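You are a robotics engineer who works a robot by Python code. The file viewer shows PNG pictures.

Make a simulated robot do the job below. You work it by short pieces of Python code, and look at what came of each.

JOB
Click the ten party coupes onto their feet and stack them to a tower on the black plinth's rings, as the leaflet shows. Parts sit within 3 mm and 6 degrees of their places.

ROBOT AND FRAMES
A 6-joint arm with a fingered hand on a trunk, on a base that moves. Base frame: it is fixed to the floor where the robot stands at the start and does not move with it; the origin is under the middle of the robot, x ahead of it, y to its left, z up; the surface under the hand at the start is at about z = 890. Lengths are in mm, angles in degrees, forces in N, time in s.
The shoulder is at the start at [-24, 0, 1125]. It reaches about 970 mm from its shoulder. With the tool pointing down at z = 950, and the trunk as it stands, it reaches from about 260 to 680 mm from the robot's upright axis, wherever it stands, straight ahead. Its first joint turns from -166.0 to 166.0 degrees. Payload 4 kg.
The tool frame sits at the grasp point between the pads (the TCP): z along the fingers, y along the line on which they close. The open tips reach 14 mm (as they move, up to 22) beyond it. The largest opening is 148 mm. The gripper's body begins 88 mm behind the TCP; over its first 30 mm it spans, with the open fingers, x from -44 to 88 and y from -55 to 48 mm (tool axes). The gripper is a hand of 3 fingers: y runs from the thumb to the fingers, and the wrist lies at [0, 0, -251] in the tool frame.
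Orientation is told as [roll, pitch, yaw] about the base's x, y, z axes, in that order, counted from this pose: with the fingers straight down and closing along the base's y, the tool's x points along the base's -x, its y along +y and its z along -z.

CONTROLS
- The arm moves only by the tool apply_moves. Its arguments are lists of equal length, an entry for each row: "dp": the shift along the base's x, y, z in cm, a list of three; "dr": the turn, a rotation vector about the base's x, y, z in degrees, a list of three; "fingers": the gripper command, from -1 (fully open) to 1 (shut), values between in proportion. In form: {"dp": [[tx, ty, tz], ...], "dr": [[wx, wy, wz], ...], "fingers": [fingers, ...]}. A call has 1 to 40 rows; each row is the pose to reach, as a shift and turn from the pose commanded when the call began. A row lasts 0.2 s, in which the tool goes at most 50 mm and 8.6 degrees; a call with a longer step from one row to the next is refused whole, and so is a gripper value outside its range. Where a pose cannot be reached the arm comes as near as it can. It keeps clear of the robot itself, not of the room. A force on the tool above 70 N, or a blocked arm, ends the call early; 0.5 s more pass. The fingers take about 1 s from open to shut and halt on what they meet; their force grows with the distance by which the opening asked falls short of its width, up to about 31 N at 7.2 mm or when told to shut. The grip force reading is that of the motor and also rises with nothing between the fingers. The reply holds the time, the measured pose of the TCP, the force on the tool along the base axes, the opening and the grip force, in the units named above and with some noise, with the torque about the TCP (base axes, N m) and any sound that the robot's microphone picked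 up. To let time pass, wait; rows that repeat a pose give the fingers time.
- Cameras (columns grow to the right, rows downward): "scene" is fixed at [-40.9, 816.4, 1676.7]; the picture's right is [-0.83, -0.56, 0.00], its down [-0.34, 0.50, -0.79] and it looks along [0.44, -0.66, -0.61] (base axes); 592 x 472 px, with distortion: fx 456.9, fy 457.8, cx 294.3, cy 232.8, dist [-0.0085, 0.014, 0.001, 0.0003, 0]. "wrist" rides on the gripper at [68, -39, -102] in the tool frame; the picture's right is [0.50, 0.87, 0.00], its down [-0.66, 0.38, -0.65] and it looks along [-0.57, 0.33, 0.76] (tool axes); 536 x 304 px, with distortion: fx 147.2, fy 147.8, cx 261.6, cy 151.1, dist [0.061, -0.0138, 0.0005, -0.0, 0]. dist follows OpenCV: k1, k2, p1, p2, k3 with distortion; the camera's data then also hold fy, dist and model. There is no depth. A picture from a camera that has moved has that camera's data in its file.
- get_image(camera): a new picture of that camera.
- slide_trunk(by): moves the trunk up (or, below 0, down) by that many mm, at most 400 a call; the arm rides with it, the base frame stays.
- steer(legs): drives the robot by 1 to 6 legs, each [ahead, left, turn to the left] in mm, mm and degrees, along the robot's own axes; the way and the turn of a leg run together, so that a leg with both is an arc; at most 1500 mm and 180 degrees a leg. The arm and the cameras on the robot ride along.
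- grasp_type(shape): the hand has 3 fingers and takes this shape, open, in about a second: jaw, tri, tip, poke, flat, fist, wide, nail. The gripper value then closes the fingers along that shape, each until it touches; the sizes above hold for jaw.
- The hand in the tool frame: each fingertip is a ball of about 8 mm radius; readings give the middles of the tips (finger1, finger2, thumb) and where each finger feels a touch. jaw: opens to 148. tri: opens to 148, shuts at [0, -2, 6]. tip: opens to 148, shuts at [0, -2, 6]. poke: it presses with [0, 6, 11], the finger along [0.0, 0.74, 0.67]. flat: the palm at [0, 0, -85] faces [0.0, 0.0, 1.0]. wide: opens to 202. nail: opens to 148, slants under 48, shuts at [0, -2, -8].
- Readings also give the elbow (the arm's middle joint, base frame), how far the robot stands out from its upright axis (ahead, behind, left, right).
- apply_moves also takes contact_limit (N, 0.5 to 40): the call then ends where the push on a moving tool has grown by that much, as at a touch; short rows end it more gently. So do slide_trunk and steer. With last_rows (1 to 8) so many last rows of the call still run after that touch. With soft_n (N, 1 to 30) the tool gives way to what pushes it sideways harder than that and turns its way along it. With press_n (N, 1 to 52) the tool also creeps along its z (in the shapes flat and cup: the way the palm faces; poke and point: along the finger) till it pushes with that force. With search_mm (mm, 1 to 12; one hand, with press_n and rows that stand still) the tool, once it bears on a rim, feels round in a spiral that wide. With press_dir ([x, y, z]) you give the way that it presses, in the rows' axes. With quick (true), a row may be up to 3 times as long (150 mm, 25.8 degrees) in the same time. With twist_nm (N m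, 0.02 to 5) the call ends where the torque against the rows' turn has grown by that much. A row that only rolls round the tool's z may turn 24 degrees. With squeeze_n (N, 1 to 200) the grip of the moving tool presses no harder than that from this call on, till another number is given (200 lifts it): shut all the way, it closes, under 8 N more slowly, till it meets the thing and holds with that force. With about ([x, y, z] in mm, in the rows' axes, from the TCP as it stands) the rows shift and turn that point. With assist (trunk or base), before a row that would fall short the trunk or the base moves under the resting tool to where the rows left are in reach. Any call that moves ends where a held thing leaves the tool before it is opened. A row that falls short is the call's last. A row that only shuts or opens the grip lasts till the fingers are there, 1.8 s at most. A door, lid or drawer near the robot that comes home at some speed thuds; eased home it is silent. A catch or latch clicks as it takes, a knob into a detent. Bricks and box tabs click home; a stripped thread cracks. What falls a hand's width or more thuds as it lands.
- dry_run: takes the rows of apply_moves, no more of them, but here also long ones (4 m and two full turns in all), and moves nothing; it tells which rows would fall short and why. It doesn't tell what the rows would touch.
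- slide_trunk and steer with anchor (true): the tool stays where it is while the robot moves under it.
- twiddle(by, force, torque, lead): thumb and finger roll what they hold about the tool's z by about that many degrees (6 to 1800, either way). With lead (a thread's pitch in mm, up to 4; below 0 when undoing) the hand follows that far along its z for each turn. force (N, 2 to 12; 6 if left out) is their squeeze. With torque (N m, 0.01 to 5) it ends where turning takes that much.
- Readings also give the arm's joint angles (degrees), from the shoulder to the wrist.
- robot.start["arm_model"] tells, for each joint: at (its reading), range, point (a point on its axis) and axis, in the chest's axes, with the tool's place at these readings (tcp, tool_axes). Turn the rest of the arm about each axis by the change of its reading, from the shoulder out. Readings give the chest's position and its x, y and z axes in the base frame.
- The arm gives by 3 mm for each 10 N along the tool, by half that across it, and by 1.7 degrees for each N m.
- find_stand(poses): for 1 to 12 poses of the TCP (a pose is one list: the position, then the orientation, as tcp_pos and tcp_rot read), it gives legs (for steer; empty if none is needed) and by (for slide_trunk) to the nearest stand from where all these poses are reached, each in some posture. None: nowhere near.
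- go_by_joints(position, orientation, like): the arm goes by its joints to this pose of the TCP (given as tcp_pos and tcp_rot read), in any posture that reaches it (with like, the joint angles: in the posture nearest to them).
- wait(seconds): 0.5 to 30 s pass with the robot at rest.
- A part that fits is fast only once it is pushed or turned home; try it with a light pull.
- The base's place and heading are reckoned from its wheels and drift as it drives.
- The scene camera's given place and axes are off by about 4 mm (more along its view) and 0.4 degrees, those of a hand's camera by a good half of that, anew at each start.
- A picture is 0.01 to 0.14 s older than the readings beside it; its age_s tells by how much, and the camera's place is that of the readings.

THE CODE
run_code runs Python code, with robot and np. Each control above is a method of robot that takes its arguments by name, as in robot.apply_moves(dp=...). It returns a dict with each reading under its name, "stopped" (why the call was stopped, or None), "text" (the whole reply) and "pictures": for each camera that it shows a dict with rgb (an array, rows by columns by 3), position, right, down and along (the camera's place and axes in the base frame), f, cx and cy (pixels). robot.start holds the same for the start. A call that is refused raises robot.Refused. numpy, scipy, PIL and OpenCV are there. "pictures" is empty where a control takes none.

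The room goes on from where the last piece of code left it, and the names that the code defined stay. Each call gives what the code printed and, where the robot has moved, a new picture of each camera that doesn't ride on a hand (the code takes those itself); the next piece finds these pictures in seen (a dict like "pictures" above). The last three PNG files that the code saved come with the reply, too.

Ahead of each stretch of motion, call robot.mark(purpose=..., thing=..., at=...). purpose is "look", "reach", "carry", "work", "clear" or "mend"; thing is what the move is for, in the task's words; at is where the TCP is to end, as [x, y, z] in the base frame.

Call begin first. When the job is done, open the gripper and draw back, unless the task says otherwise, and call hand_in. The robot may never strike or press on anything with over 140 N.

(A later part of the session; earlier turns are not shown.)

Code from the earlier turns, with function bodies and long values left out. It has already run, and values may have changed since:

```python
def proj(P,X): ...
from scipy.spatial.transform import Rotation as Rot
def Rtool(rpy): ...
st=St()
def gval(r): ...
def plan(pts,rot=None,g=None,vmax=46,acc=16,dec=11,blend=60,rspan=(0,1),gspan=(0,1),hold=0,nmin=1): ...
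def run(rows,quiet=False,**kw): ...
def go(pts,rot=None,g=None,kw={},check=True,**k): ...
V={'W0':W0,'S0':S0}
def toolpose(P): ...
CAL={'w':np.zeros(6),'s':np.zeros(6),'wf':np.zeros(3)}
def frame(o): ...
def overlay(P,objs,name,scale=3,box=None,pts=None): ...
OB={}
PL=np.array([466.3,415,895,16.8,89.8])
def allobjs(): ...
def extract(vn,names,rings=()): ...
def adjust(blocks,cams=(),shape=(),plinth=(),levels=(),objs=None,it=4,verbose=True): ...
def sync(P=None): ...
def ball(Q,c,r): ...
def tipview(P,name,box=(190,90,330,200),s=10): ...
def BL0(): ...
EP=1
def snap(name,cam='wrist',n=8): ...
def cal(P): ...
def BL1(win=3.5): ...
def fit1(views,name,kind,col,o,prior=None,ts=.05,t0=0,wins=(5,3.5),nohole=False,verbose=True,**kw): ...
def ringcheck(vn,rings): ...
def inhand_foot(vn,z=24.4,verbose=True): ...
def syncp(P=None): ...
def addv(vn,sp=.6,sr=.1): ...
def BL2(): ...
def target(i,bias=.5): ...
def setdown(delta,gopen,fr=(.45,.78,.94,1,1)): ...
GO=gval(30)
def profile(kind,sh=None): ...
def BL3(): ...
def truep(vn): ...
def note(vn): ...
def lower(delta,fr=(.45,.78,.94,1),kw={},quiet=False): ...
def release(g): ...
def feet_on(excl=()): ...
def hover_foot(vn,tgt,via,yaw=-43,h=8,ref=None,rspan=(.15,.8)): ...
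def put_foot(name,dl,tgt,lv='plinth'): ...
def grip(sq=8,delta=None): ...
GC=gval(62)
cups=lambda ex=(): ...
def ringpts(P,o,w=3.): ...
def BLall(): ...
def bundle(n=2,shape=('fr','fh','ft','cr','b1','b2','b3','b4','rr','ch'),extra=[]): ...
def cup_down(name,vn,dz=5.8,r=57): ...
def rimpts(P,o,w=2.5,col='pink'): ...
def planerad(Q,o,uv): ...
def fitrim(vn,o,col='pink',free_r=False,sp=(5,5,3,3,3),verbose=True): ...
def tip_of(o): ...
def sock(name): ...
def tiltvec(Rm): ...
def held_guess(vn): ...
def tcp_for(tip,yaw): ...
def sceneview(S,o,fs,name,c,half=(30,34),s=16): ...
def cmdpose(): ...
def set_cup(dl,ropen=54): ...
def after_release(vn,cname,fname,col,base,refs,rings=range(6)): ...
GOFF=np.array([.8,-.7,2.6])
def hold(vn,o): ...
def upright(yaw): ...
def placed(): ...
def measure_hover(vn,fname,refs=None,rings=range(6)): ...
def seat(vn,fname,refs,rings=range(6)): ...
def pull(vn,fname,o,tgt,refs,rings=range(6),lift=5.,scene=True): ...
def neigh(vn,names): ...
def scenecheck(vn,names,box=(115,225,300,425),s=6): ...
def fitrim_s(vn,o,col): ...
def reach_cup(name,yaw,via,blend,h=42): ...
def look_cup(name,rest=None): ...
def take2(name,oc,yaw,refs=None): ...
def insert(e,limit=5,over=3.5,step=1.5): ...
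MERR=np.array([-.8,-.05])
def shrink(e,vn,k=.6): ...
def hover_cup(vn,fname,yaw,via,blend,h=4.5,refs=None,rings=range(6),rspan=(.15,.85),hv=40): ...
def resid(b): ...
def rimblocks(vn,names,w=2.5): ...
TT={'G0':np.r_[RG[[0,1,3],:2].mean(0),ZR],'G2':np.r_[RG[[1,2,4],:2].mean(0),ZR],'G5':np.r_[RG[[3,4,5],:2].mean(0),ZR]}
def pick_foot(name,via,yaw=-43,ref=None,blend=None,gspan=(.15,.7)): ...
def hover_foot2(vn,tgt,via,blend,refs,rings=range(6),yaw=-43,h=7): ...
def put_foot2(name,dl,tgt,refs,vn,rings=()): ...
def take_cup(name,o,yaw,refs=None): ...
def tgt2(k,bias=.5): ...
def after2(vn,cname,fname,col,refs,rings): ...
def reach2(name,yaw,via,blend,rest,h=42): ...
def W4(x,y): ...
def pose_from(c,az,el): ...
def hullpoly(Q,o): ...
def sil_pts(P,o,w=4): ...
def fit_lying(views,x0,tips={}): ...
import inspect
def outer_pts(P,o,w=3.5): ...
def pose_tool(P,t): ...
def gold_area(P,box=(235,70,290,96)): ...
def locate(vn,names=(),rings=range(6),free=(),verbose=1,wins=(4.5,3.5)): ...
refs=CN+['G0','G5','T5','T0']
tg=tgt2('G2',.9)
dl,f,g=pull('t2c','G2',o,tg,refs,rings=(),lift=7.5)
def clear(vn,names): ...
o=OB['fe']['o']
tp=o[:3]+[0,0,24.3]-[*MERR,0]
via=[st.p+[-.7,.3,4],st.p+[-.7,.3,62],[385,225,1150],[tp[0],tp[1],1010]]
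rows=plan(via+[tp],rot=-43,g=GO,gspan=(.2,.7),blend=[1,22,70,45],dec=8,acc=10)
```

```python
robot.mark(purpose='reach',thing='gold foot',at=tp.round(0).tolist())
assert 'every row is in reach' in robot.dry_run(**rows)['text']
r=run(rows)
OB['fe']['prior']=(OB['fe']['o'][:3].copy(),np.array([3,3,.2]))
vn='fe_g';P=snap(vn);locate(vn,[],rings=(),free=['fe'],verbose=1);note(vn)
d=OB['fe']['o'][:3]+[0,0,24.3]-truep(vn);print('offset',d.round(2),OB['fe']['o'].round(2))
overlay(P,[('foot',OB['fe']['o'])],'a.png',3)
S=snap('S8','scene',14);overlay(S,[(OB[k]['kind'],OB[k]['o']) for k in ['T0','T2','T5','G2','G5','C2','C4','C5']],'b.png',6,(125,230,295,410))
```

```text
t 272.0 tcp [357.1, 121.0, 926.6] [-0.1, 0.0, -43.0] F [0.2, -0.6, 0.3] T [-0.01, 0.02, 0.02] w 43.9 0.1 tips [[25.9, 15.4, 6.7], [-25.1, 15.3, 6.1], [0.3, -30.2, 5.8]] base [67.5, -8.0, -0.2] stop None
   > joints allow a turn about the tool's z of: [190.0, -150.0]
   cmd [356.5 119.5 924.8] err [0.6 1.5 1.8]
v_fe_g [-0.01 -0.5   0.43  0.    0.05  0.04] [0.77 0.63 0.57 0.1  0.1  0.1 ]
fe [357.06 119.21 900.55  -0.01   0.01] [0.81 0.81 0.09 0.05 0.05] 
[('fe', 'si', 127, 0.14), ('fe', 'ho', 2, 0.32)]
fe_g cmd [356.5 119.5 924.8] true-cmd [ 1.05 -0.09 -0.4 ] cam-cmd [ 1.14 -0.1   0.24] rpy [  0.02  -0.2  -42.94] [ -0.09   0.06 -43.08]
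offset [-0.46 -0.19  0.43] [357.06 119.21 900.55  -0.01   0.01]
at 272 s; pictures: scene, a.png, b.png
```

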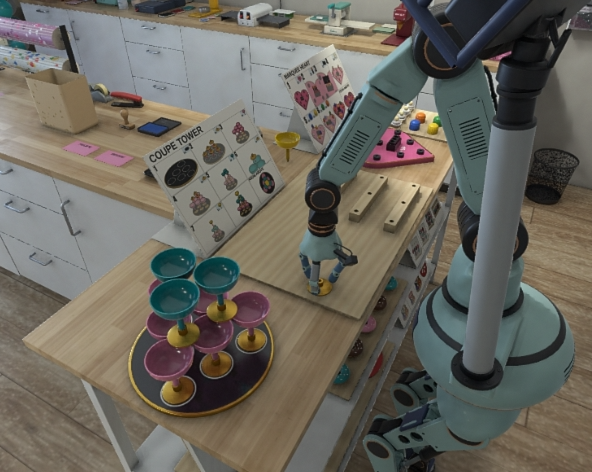

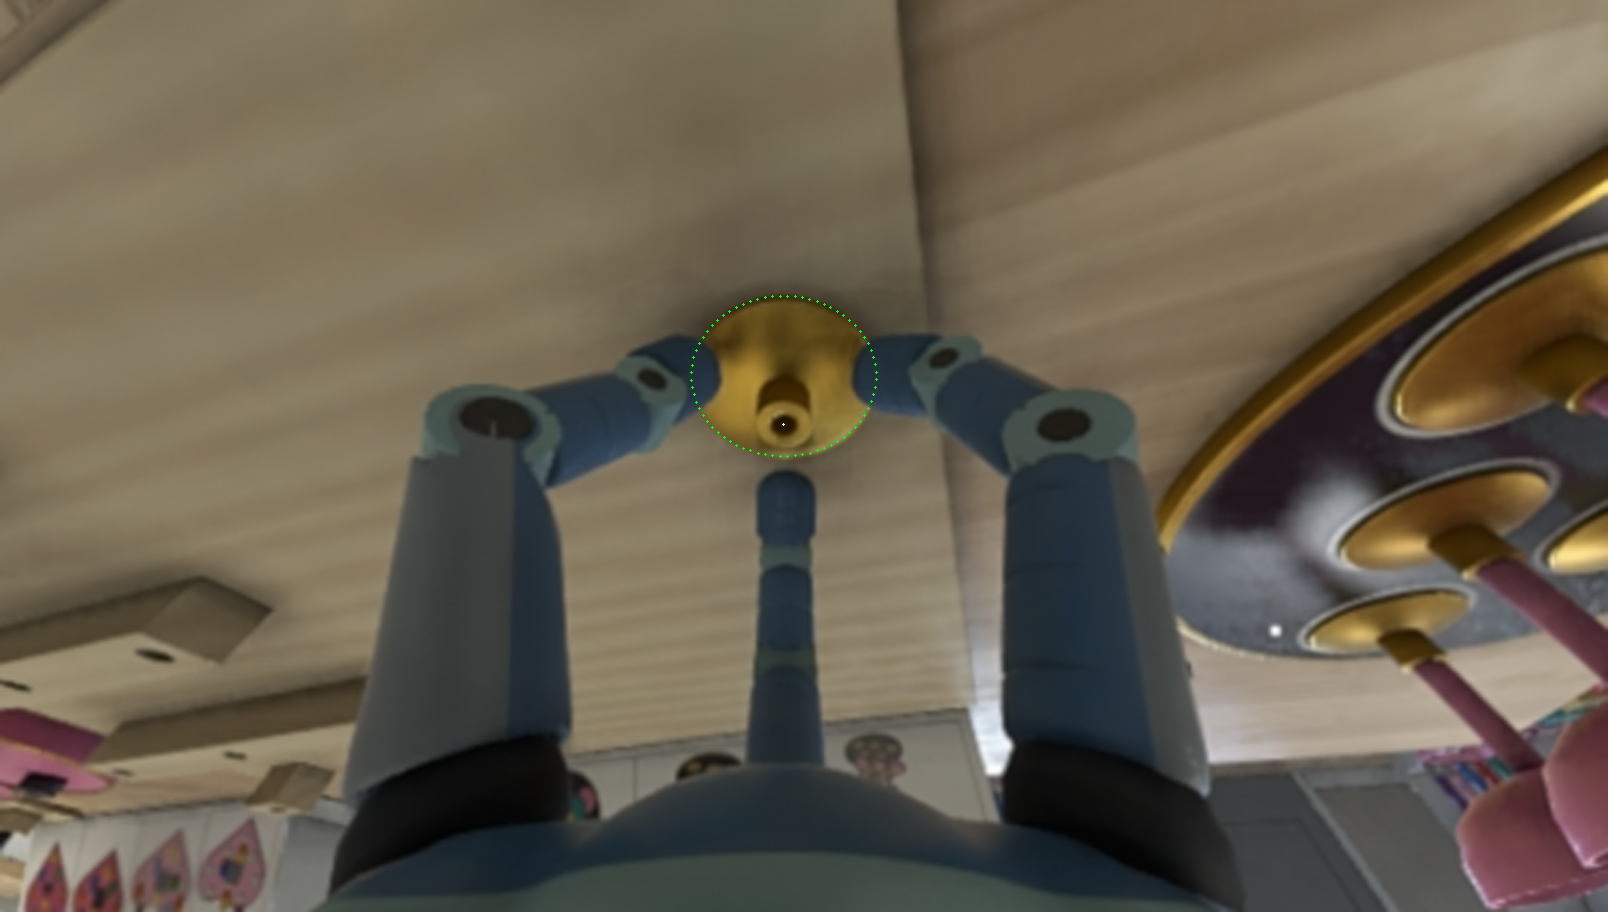

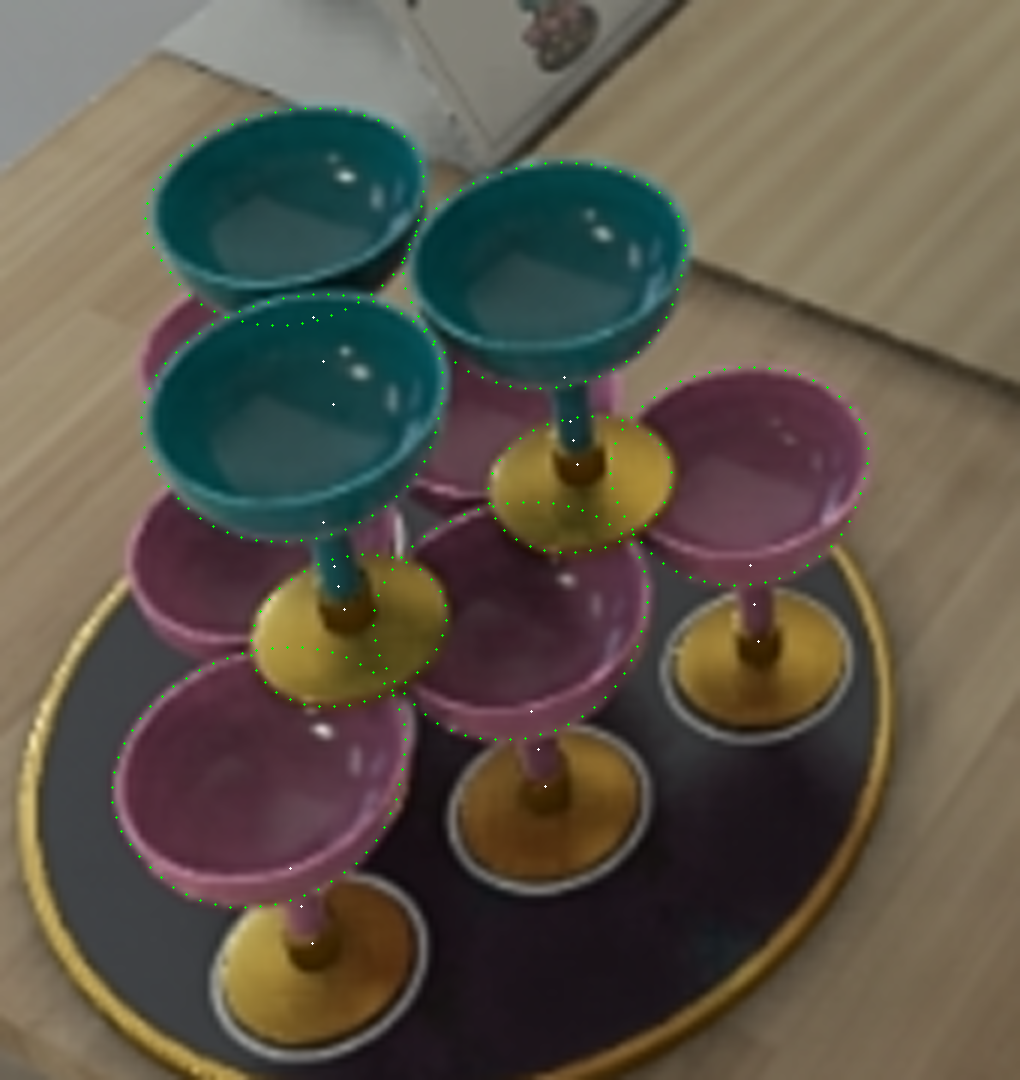

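```python
r=grip(7.5)
assert r['gripper_force']>5
TT['H']=np.r_[PL[:2],1109.3];print(TT['H'],np.mean([OB[k]['o'][:3] for k in ('T0','T2','T5')],0))
refs=['T0','T2','T5','C2','C4','C5','G2','G5']
dl=hover_foot2('ha',TT['H'],[st.p+[0,0,70],[395,200,1175]],[45,90,22],refs,rings=())
neigh('ha',['T0','T2','T5'])
S=snap('Sha','scene',12);u=proj(cal(S),TT['H'])[0].astype(int);overlay(S,[('foot',OB['held']['o'])]+[('cup',OB[k]['o']) for k in ('T0','T2','T5')],'b.png',10,(u[0]-50,u[1]-45,u[0]+50,u[1]+45))
```

```text
t 273.7 tcp [357.1, 121.1, 926.9] [0.0, 0.0, -43.0] F [0.4, 1.0, 0.3] T [0.01, -0.01, -0.02] w 14.1 7.1 tips [[13.4, 6.5, 4.4], [-12.6, 7.1, 4.7], [0.1, -12.3, 4.7]] base [67.5, -8.0, -0.2] stop None
   > mean force: [-0.07, -0.14, 0.29]
   > touch: [[6.7, 6.9, 5.3], [-7.1, 7.1, 5.7], [-1.1, -6.2, 4.9]]
   > joints allow a turn about the tool's z of: [190.0, -150.0]
   cmd [356.5 119.5 924.8] err [0.6 1.6 2.1]
[ 465.6875286   410.77133435 1109.3       ] [ 465.04790496  410.99354101 1108.97430888]
t 277.4 tcp [465.9, 411.1, 1140.6] [0.0, 0.0, -43.0] F [-0.2, 0.0, -0.3] T [0.03, -0.02, -0.01] w 13.5 7.2 tips [[13.4, 6.5, 4.4], [-13.2, 8.0, 4.6], [0.3, -10.5, 5.1]] base [67.5, -8.0, -0.2] stop None
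   > touch: [[7.4, 5.8, 4.8], [-8.2, 7.3, 4.4], [-1.8, -4.3, 5.3]]
   > joints allow a turn about the tool's z of: [170.0, -170.0]
   cmd [ 465.7  410.8 1140.6] err [0.2 0.3 0. ]
v_ha [-0.1   0.49 -0.88  0.1  -0.05 -0.05] [0.13 0.1  0.08 0.03 0.03 0.03]
[('G2', 'si', 12, 0.09), ('G5', 'si', 17, 0.18), ('T0', 'ri', 90, 0.08), ('T2', 'ri', 137, 0.1), ('T5', 'ri', 112, 0.1), ('C2', 'ri', 60, 0.1), ('C4', 'ri', 70, 0.16), ('C5', 'ri', 66, 0.12)]
ha cmd [ 465.7  410.8 1140.6] true-cmd [ 0.48 -0.17  1.17] cam-cmd [ 0.7  -0.12  0.18] rpy [ -0.07  -0.24 -42.87] [ -0.02   0.01 -43.03]
held [ 468.31  412.41 1115.4    -0.5     2.58] [0.27 0.2  0.53 1.12 0.69] [('ha', 's', 81, 0.3)]
(array([  1.91759291,   1.71332187, -25.38145798]), array([-0.50469369,  2.58000493]))
dl [-2.62 -1.64 -6.1 ]
T0 moved [ 0.06 -0.02  0.02]
T2 moved [ 0.02 -0.36 -0.76]
T5 moved [ 0.01  0.13 -0.1 ]
at 277 s; pictures: scene, a.png, b.png
```

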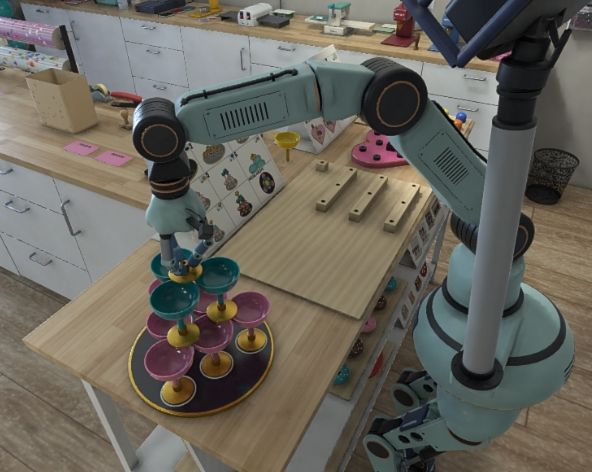

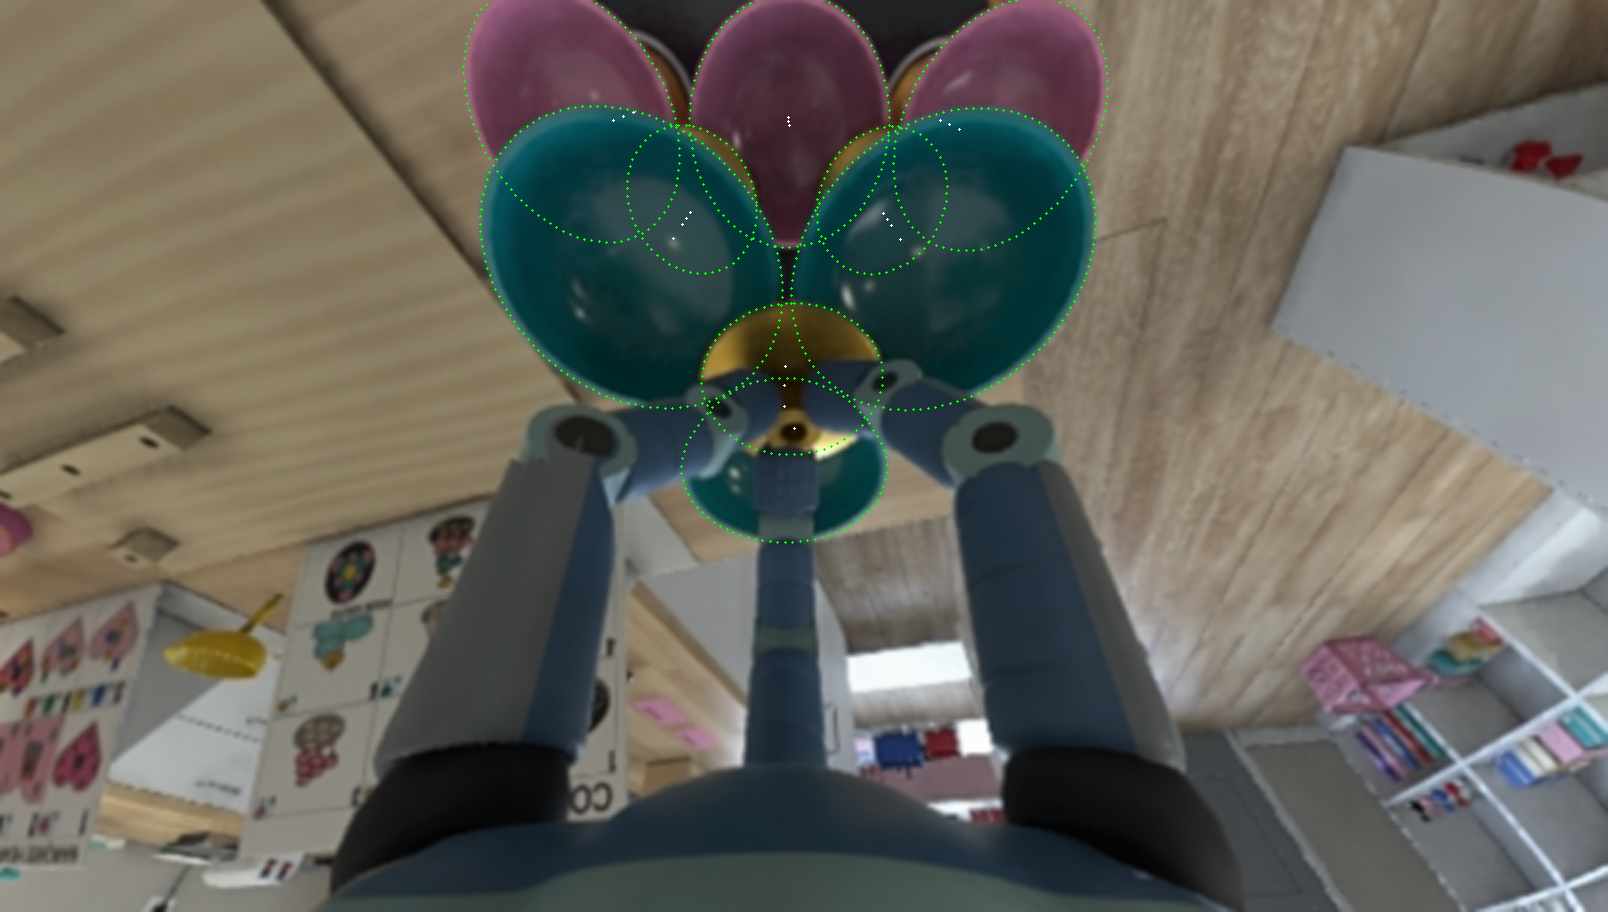

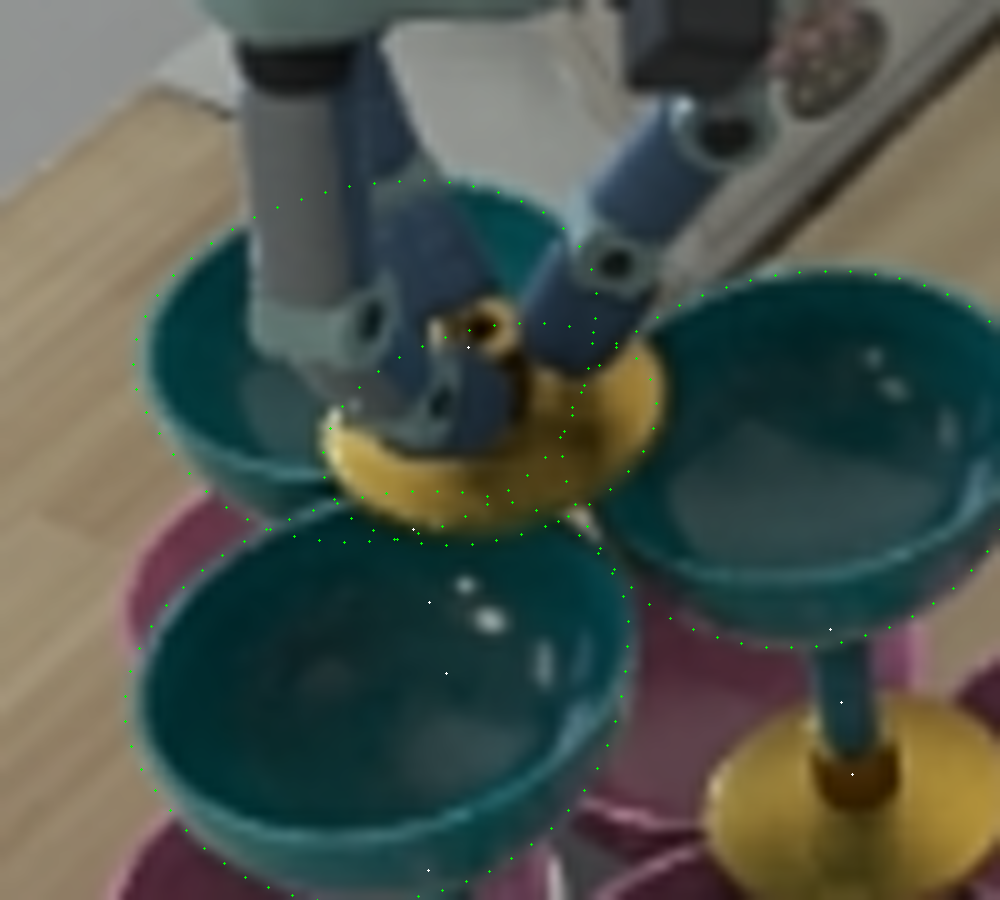

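```python
h0=OB['held']['o'].copy()
g0=np.r_[467.5,411.8,1117.2,0,0]
a=fit1(['ha'],'tmp','foot','gold',g0,prior=(3,3,3),ts=1.5,nohole=False)
b=fit1(['ha','Sha'],'tmp','foot','gold',g0,prior=(3,3,3),ts=1.5,nohole=False)
c=fit1(['Sha'],'tmp','foot','gold',g0,prior=(3,3,1),ts=1.5,nohole=False);OB.pop('tmp')
for k in ('T0','T2','T5'):
    x=fit1(['Sha'],'tmp','cup','teal',OB[k]['o'],prior=(3,3,.1),ts=.1,verbose=False);print(k,(x-OB[k]['o']).round(2));OB.pop('tmp')
overlay(V['ha'],[('foot',b)],'a.png',12,(225,90,305,165))
overlay(V['Sha'],[('foot',b)],'b.png',18,(u[0]-25,u[1]-25,u[0]+25,u[1]+20))
```

```text
tmp [ 468.5   412.48 1117.14   -0.92   -1.05] [0.37 0.21 1.32 1.18 1.38] [('ha', 's', 76, 0.24)]
tmp [ 467.69  412.79 1120.59    1.46   -4.51] [0.16 0.13 0.34 0.67 0.71] [('ha', 's', 76, 0.21), ('Sha', 's', 49, 0.25)]
tmp [ 469.14  409.65 1117.63   -1.11   -2.31] [0.84 0.7  0.92 0.8  0.78] [('Sha', 's', 49, 0.15)]
T0 [ 1.   -1.07 -0.    0.01 -0.02]
T2 [ 0.32 -2.51  0.01 -0.03 -0.  ]
T5 [-0.22 -0.66  0.01  0.   -0.03]
at 277 s; pictures: a.png, b.png
```

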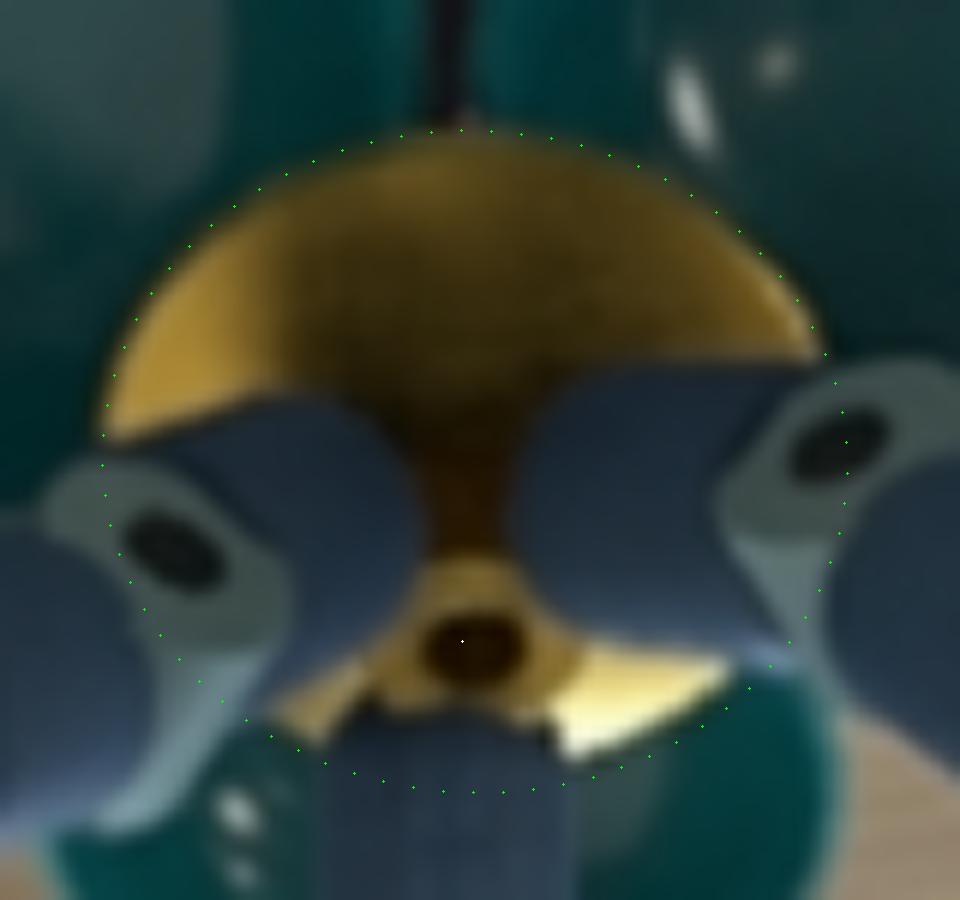

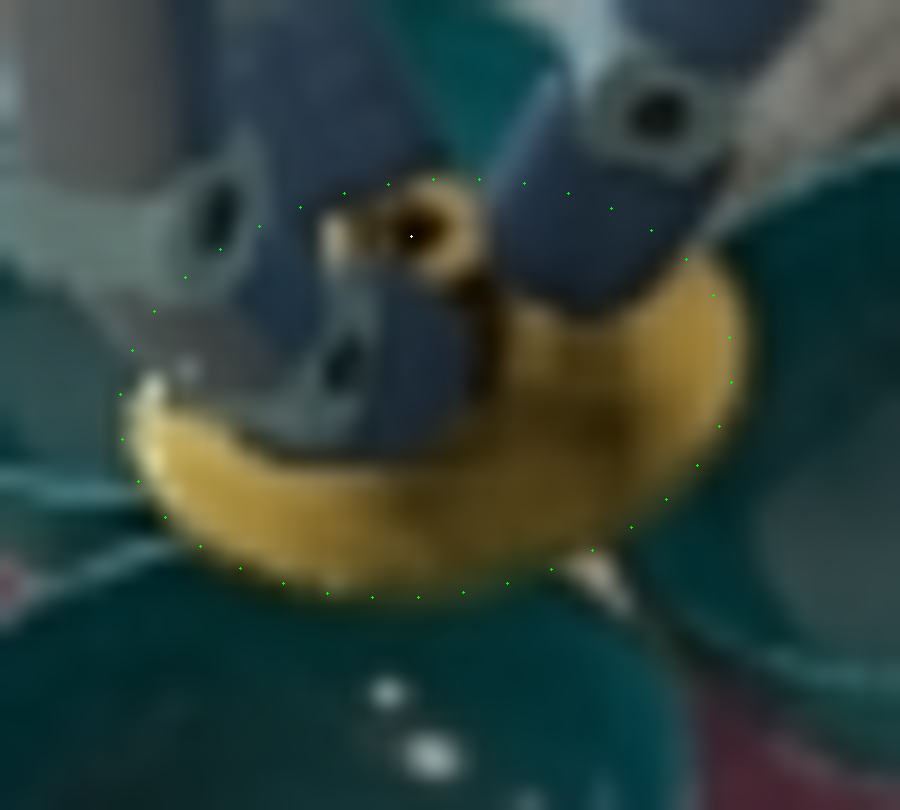

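```python
put_foot2('H',np.array([-2.5,-1.3,-7.7]),TT['H'],refs,'hb',())
neigh('hb',['T0','T2','T5'])
S=snap('Shb','scene',12);overlay(S,[('foot',OB['H']['o'])]+[('cup',OB[k]['o']) for k in ('T0','T2','T5')],'a.png',10,(u[0]-50,u[1]-45,u[0]+50,u[1]+45))
```

```text
t 279.4 tcp [463.6, 410.1, 1135.5] [0.0, 0.0, -43.0] F [0.1, 0.0, -0.1] T [0.02, -0.02, 0.01] w 44.8 0.1 tips [[25.5, 16.2, 6.0], [-26.4, 15.5, 6.5], [-0.1, -29.8, 7.0]] base [67.5, -8.0, -0.2] stop None
   > joints allow a turn about the tool's z of: [170.0, -170.0]
   cmd [ 463.2  409.5 1132.9] err [0.4 0.6 2.6]
hb cmd [ 463.2  409.5 1132.9] true-cmd [-0.2   0.45  2.08] cam-cmd [-0.55 -0.53  0.31] rpy [ -0.02  -0.21 -42.89] [  0.01   0.16 -42.97]
H [ 466.86  412.79 1108.96   -0.27   -0.15] [0.2  0.12 0.33 0.3  0.36] [('hb', 's', 94, 0.21), ('hb', 'h', 2, 0.04)]
H err [ 1.18  2.02 -0.34]
T0 moved [-2.13  1.34  1.16]
T2 moved [ 0.03 -0.05  0.05]
T5 moved [-0.01  0.07 -0.18]
at 279 s; pictures: scene, b.png, a.png
```

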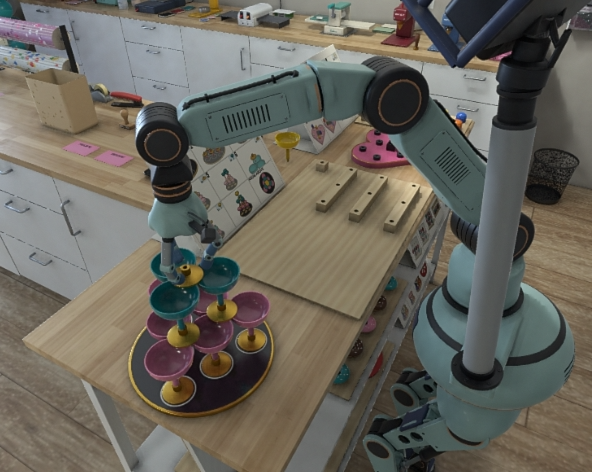

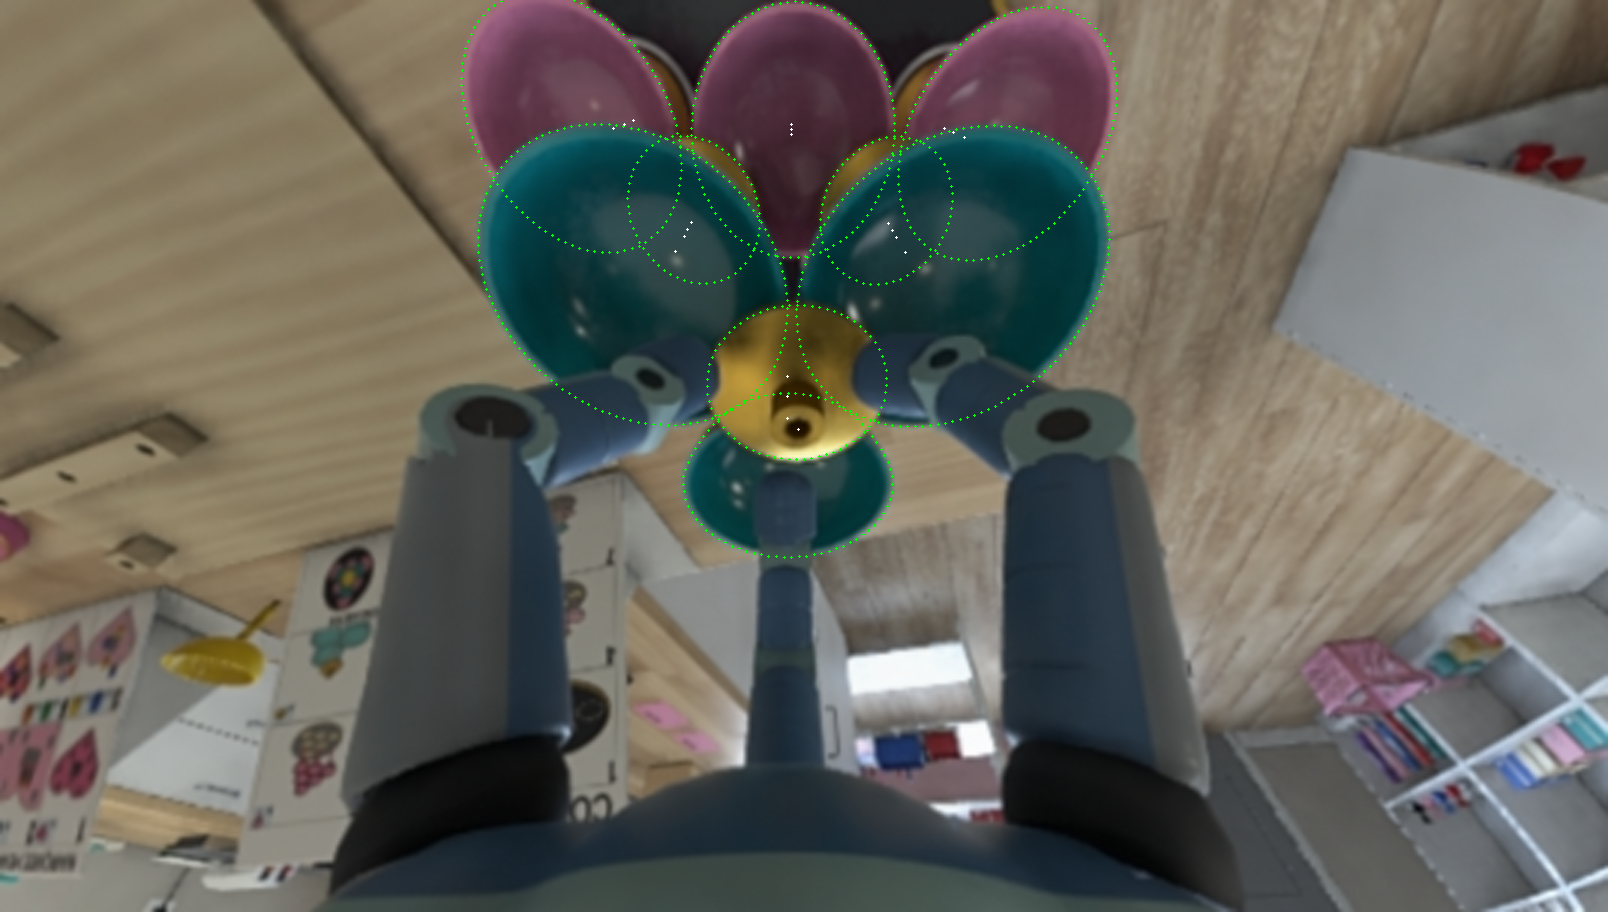

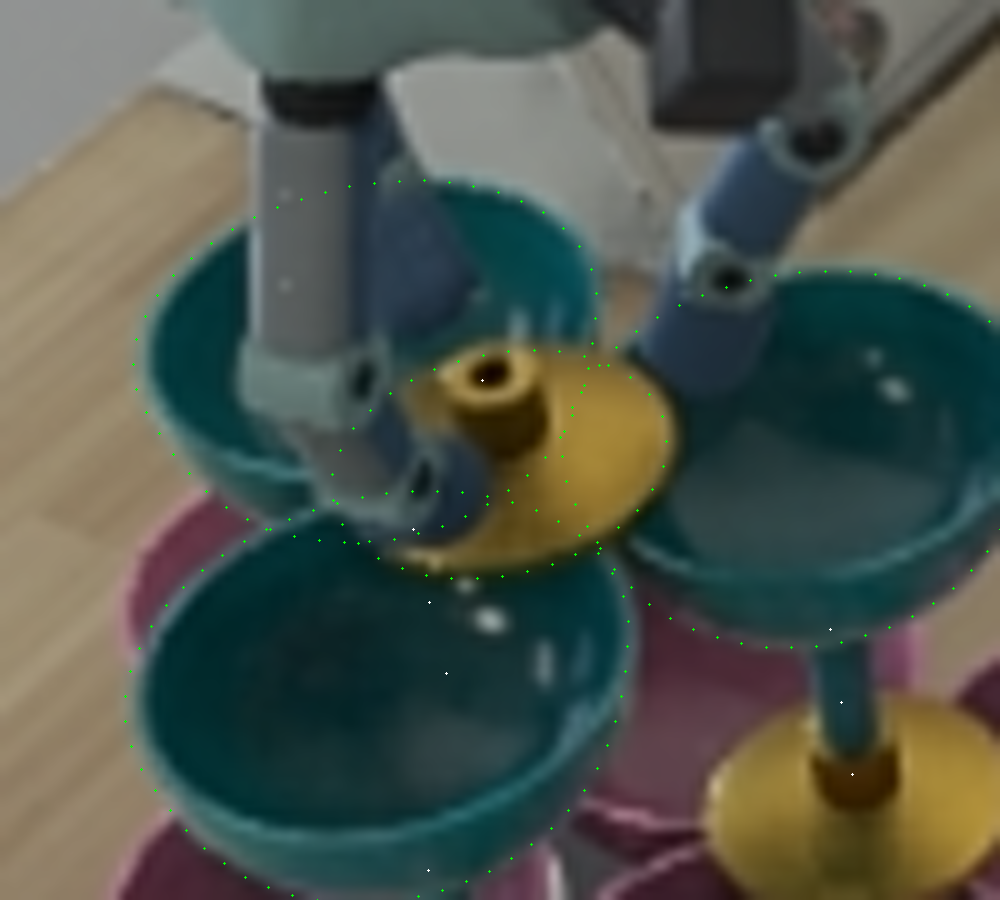

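```python
def reach_rel(base,tp,yaw=-43):
    b=np.array([67.5,-8.0]);t=np.r_[np.array(tp[:2])-base[:2]+b,tp[2]]
    rv=(Rot.from_euler('z',yaw,degrees=True)*st.R.inv()).as_rotvec(degrees=True)
    mid=np.array([520,60,1175.])
    d=robot.dry_run(dp=[((mid-st.p)/10).tolist(),((t-st.p)/10).tolist()],dr=[rv.tolist()]*2,fingers=[st.g]*2)['text']
    return d.split('\n')[0][:200]
for b in ([105,-350],[112,-350],[120,-340]):
    for z in (1060,1030,985): print(b,z,reach_rel(np.array(b),[783,-364,z]))
for b in ([67,-8],[65,40],[62,80]):
    for z in (1270,1250,1210): print(b,z,reach_rel(np.array(b),[466,411,z]))
print(robot.find_stand(poses=[[781,-364,1030,0,0,-43],[781,-364,985,0,0,-43]])['text'])
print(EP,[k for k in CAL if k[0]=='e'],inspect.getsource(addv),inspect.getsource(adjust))
```

```text
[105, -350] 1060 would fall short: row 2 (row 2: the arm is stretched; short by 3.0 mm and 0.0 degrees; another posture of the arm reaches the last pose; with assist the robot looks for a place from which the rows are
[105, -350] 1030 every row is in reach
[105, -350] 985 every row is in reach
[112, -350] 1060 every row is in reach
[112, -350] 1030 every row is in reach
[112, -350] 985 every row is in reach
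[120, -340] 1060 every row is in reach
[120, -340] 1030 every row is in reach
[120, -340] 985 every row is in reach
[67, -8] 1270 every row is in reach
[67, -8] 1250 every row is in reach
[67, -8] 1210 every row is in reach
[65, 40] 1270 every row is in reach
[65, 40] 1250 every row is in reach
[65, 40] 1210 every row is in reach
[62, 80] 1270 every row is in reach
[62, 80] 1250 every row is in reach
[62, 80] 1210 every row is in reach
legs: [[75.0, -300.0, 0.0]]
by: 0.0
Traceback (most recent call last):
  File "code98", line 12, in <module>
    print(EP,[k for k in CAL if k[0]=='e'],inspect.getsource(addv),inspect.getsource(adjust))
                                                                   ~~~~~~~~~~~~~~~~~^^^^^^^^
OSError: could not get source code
at 279 s; pictures: scene
```

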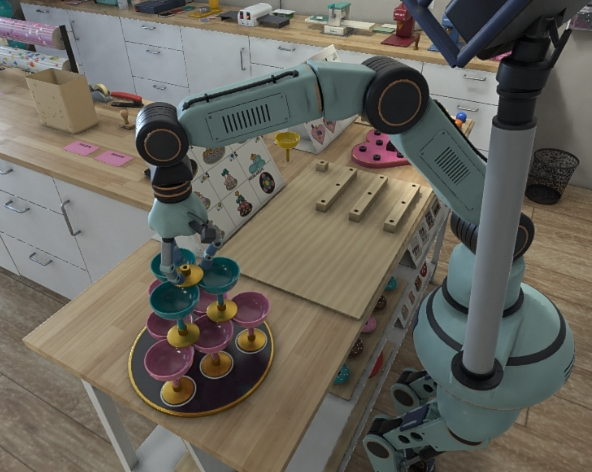

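```python
robot.mark(purpose='clear',thing='gold foot',at=(st.p+[0,0,45]).round(0).tolist())
r=go([st.p+[0,0,50],[540,20,1175]],rot=-43,g=GC,gspan=(.25,.9),blend=[25],acc=12,dec=12)
assert not r['stopped']
b0=np.array(r['robot x, y, heading']);p0=st.p.copy();R0=st.R
robot.mark(purpose='reach',thing='yellow coupe',at=[781,-364,987])
r=robot.steer(legs=[[57.5,-327,0]]);print(r['text']);st.last=r
b1=np.array(r['robot x, y, heading'])
Z=Rot.from_euler('z',b1[2]-b0[2],degrees=True);st.p=Z.apply(p0-[*b0[:2],0])+[*b1[:2],0];st.R=Z*R0;print(st.p,st.R.as_euler('xyz',degrees=True))
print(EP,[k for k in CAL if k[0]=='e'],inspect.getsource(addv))
P=snap('y0');addv('y0',5,.5);overlay(P,[('cup',OB['yel']['o'])]+[(OB[k]['kind'],OB[k]['o']) for k in ['C0','C1','C2','T0','T2','F0','F1','F2']],'a.png',3)
```

```text
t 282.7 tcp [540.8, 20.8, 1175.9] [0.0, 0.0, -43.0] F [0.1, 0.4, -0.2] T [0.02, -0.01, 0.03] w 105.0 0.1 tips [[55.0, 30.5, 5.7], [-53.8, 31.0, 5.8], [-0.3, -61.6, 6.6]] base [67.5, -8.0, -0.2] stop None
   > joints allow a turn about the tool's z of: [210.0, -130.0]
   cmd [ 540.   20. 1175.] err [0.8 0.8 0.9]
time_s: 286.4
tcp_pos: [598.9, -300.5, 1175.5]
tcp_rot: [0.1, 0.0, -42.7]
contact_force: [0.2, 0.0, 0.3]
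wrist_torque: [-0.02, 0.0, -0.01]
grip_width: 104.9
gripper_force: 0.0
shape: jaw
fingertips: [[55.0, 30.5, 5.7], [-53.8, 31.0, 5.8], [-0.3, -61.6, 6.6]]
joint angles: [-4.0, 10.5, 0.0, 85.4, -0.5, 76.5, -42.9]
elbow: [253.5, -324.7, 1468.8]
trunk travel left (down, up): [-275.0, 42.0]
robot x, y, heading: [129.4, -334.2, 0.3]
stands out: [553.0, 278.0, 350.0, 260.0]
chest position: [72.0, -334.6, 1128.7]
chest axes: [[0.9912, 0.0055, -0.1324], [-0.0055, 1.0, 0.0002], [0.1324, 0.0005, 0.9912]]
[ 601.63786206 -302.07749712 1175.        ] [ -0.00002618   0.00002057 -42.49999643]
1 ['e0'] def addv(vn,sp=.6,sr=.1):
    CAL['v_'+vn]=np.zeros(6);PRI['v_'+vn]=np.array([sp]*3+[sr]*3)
at 286 s; pictures: scene, a.png
```

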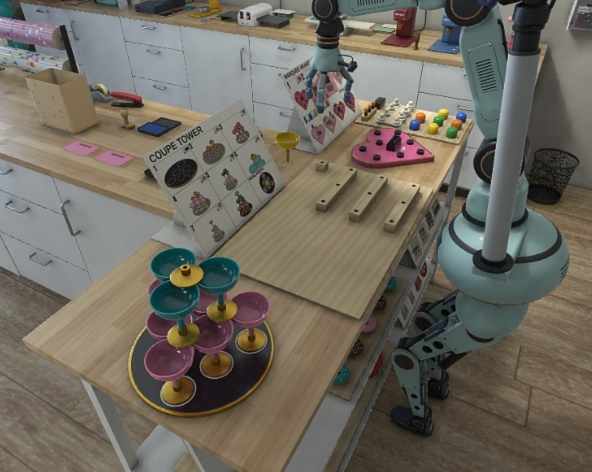

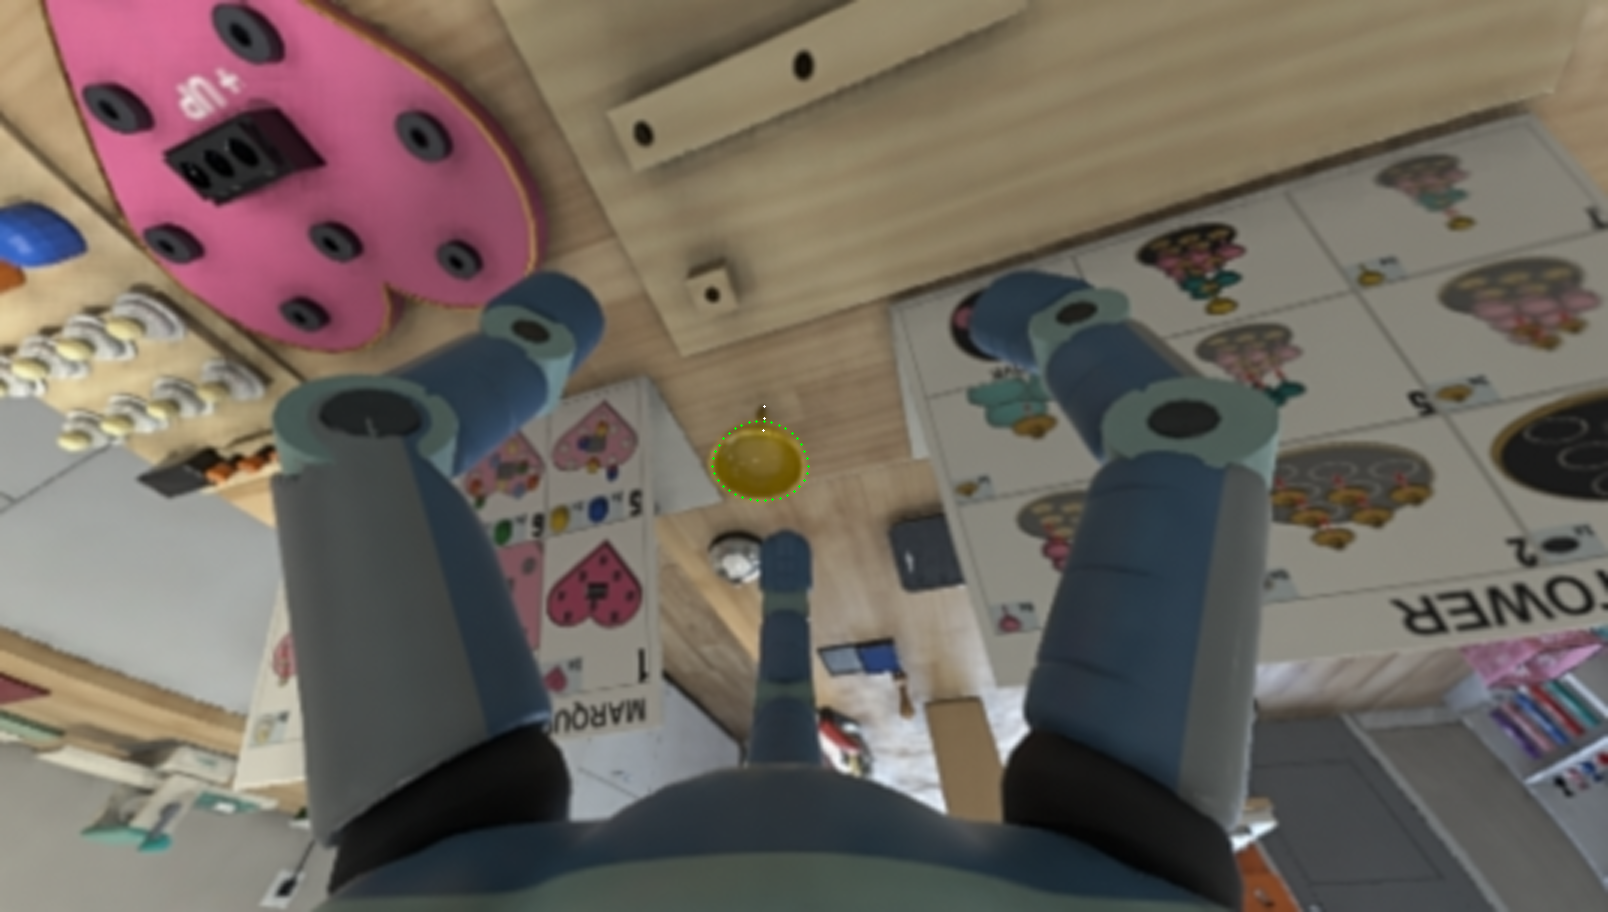

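```python
def resync():
    t=np.array(robot.dry_run(dp=[[0,0,0]],dr=[[0,0,0]],fingers=[st.g])['fingertips at the last pose, as now bent (base frame)'])
    R=Rot.from_euler('xyz',st.last['tcp_rot'],degrees=True)
    est=(t-np.array(st.last['fingertips'])@(R.as_matrix()@Rtool([0,0,0])).T).mean(0)
    print('dry',est.round(2),'read',st.last['tcp_pos'],'model',st.p.round(2));return est
est=resync()
st.p=est;st.R=Rot.from_euler('z',-42.7,degrees=True)
oc=reach2('yel',-43,[[772,-362,1095]],[45],[])
print(oc)
```

```text
dry [ 598.9  -300.52 1175.03] read [598.9, -300.5, 1175.5] model [ 601.64 -302.08 1175.  ]
t 288.8 tcp [782.3, -362.9, 1027.1] [0.0, 0.0, -42.7] F [-0.9, 0.9, -0.2] T [-0.02, 0.05, 0.0] w 104.9 0.2 tips [[55.0, 30.5, 5.7], [-53.8, 31.0, 5.8], [-0.3, -61.6, 6.6]] base [129.4, -334.3, 0.3] stop None
   > joints allow a turn about the tool's z of: [220.0, -120.0]
   cmd [ 782.2 -364.4 1027. ] err [0.1 1.5 0.1]
yel_h cmd [ 782.2 -364.4 1027. ] true-cmd [-1.23  0.96  1.12] cam-cmd [-1.23  0.96  1.12] rpy [  0.06  -0.18 -42.52] [ -0.     0.12 -42.66]
rim yel_h [ 780.36 -366.72  985.23    0.      0.37] 40.47 180 0.067
tmp [ 781.3  -367.15  981.41    0.     -0.15] [0.14 0.12 0.34 0.26 0.27] [('yel_h', 's', 238, 0.15)]
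map [ 781.01 -364.02  984.84    0.37    0.48]
[ 781.30189978 -367.15065465  981.41020976    0.00394921   -0.14721637]
at 289 s; pictures: scene, a.png
```

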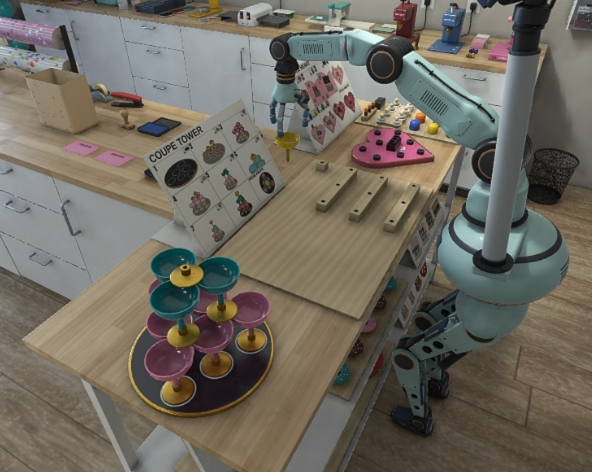

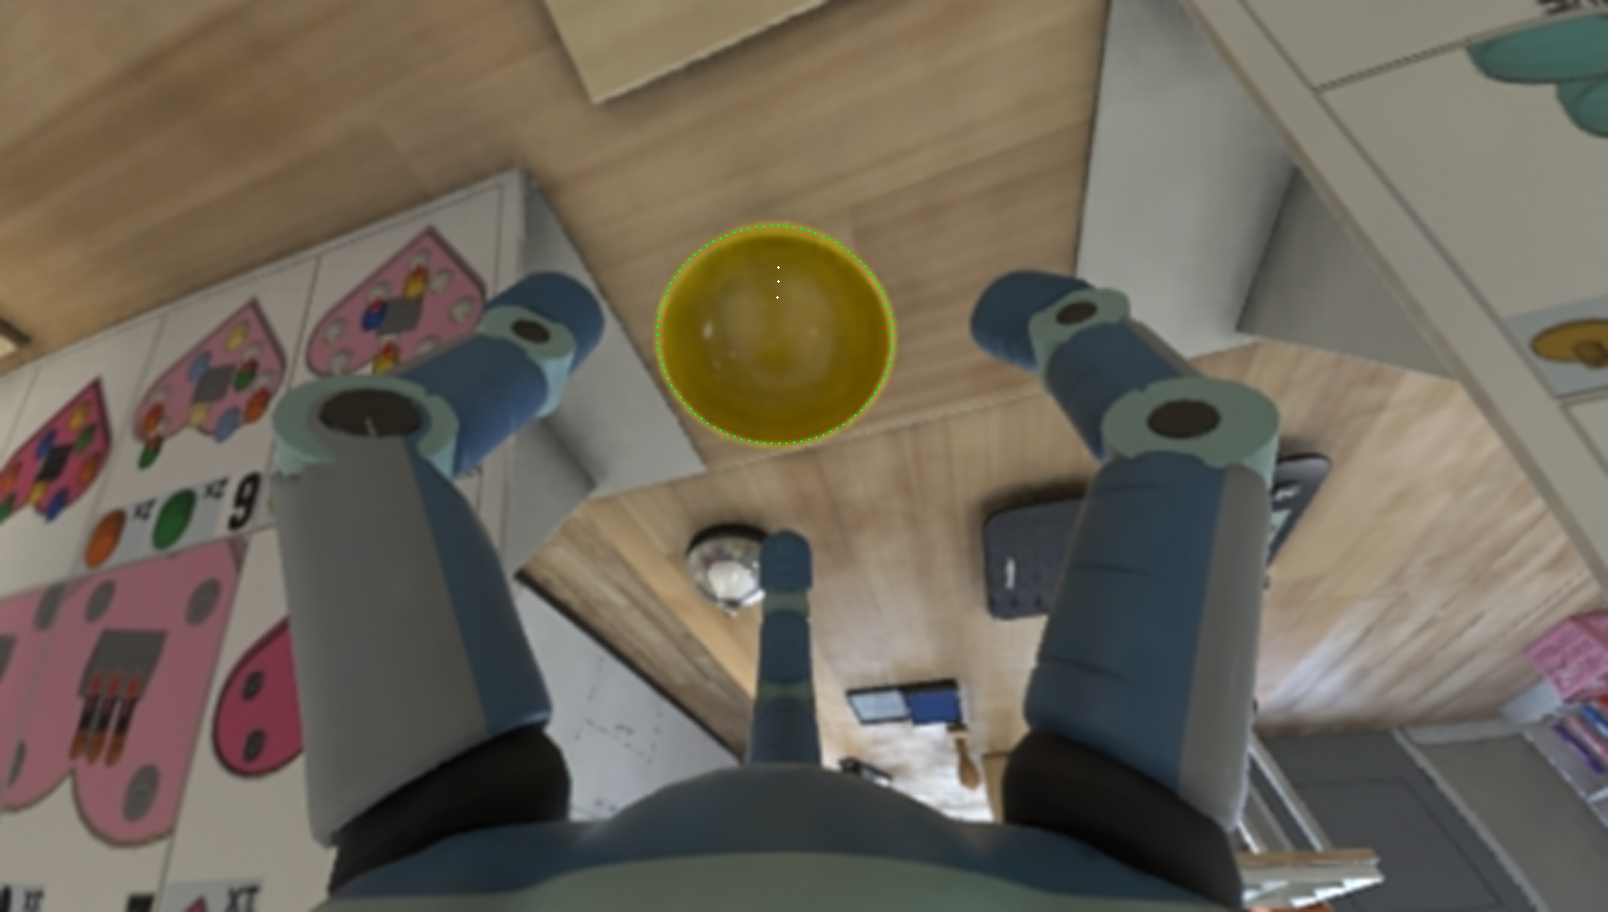

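```python
oc=np.array([780.5,-366.8,985.0,0,0]);GOFF[:]=[.1,.5,1.1]
vn='yel_h';tp=oc[:3]-Rtool([0,0,-43])@GOFF;cur=truep(vn)-st.p;dl=tp-truep(vn)-.5*(np.array([-.3,.5,.6])-cur);print(dl)
rows=plan([st.p+dl*[1,1,.5],st.p+dl],g=gval(57),gspan=(0,.7),blend=10,acc=9,dec=6,vmax=20,hold=1)
rows['dp'].append(rows['dp'][-1]);rows['dr'].append(rows['dr'][-1]);rows['fingers'].append(1)
assert 'every row is in reach' in robot.dry_run(**rows)['text']
r=run(rows,squeeze_n=12);st.col='yellow';OB['yel']['gone']=True
P=snap('yel_g');addv('yel_g',.8,.1);note('yel_g');p,Rt=toolpose(cal(P))
o=fitrim('yel_g',pose_tool(P,np.array([0,.8,1.5,0,0])),'yellow');o=fitrim('yel_g',o,'yellow');print((Rt.T@(o[:3]-p)).round(2),(Rt.T@frame(o)[:,2]).round(3),'tip',tip_of(o).round(1))
hold('yel_g',o)
overlay(P,[('cup',o)],'a.png',4,(100,0,430,230))
```

```text
[ -1.21454478  -3.54411096 -41.80219765]
t 291.4 tcp [781.6, -368.1, 985.7] [0.1, 0.0, -42.7] F [-0.6, 1.0, 0.4] T [0.0, 0.02, 0.02] w 79.6 12.3 tips [[41.2, 23.5, 4.4], [-41.4, 23.9, 5.7], [0.0, -48.0, 5.6]] base [129.4, -334.3, 0.3] stop None
   > mean force: [-0.04, 0.05, 0.16]
   > touch: [[38.3, 21.0, 5.9], [-36.1, 21.0, 6.6], [-1.3, -42.4, 5.8]]
   > joints allow a turn about the tool's z of: [220.0, -120.0]
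   cmd [ 781.  -368.   985.2] err [ 0.6 -0.1  0.5]
yel_g cmd [ 781.  -368.   985.2] true-cmd [ 0.75 -0.08  0.07] cam-cmd [ 0.75 -0.08  0.07] rpy [  0.06  -0.21 -42.47] [  0.     0.08 -42.61]
rim yel_g [ 781.23 -367.37  984.72    0.27   -0.02] 40.47 167 0.113
rim yel_g [ 781.23 -367.37  984.73    0.28   -0.01] 40.47 167 0.11
[0.14 0.88 0.66] [-0.007 -0.003 -1.   ] tip [ 781.2 -366.9  891.5]
at 291 s; pictures: scene, a.png
```

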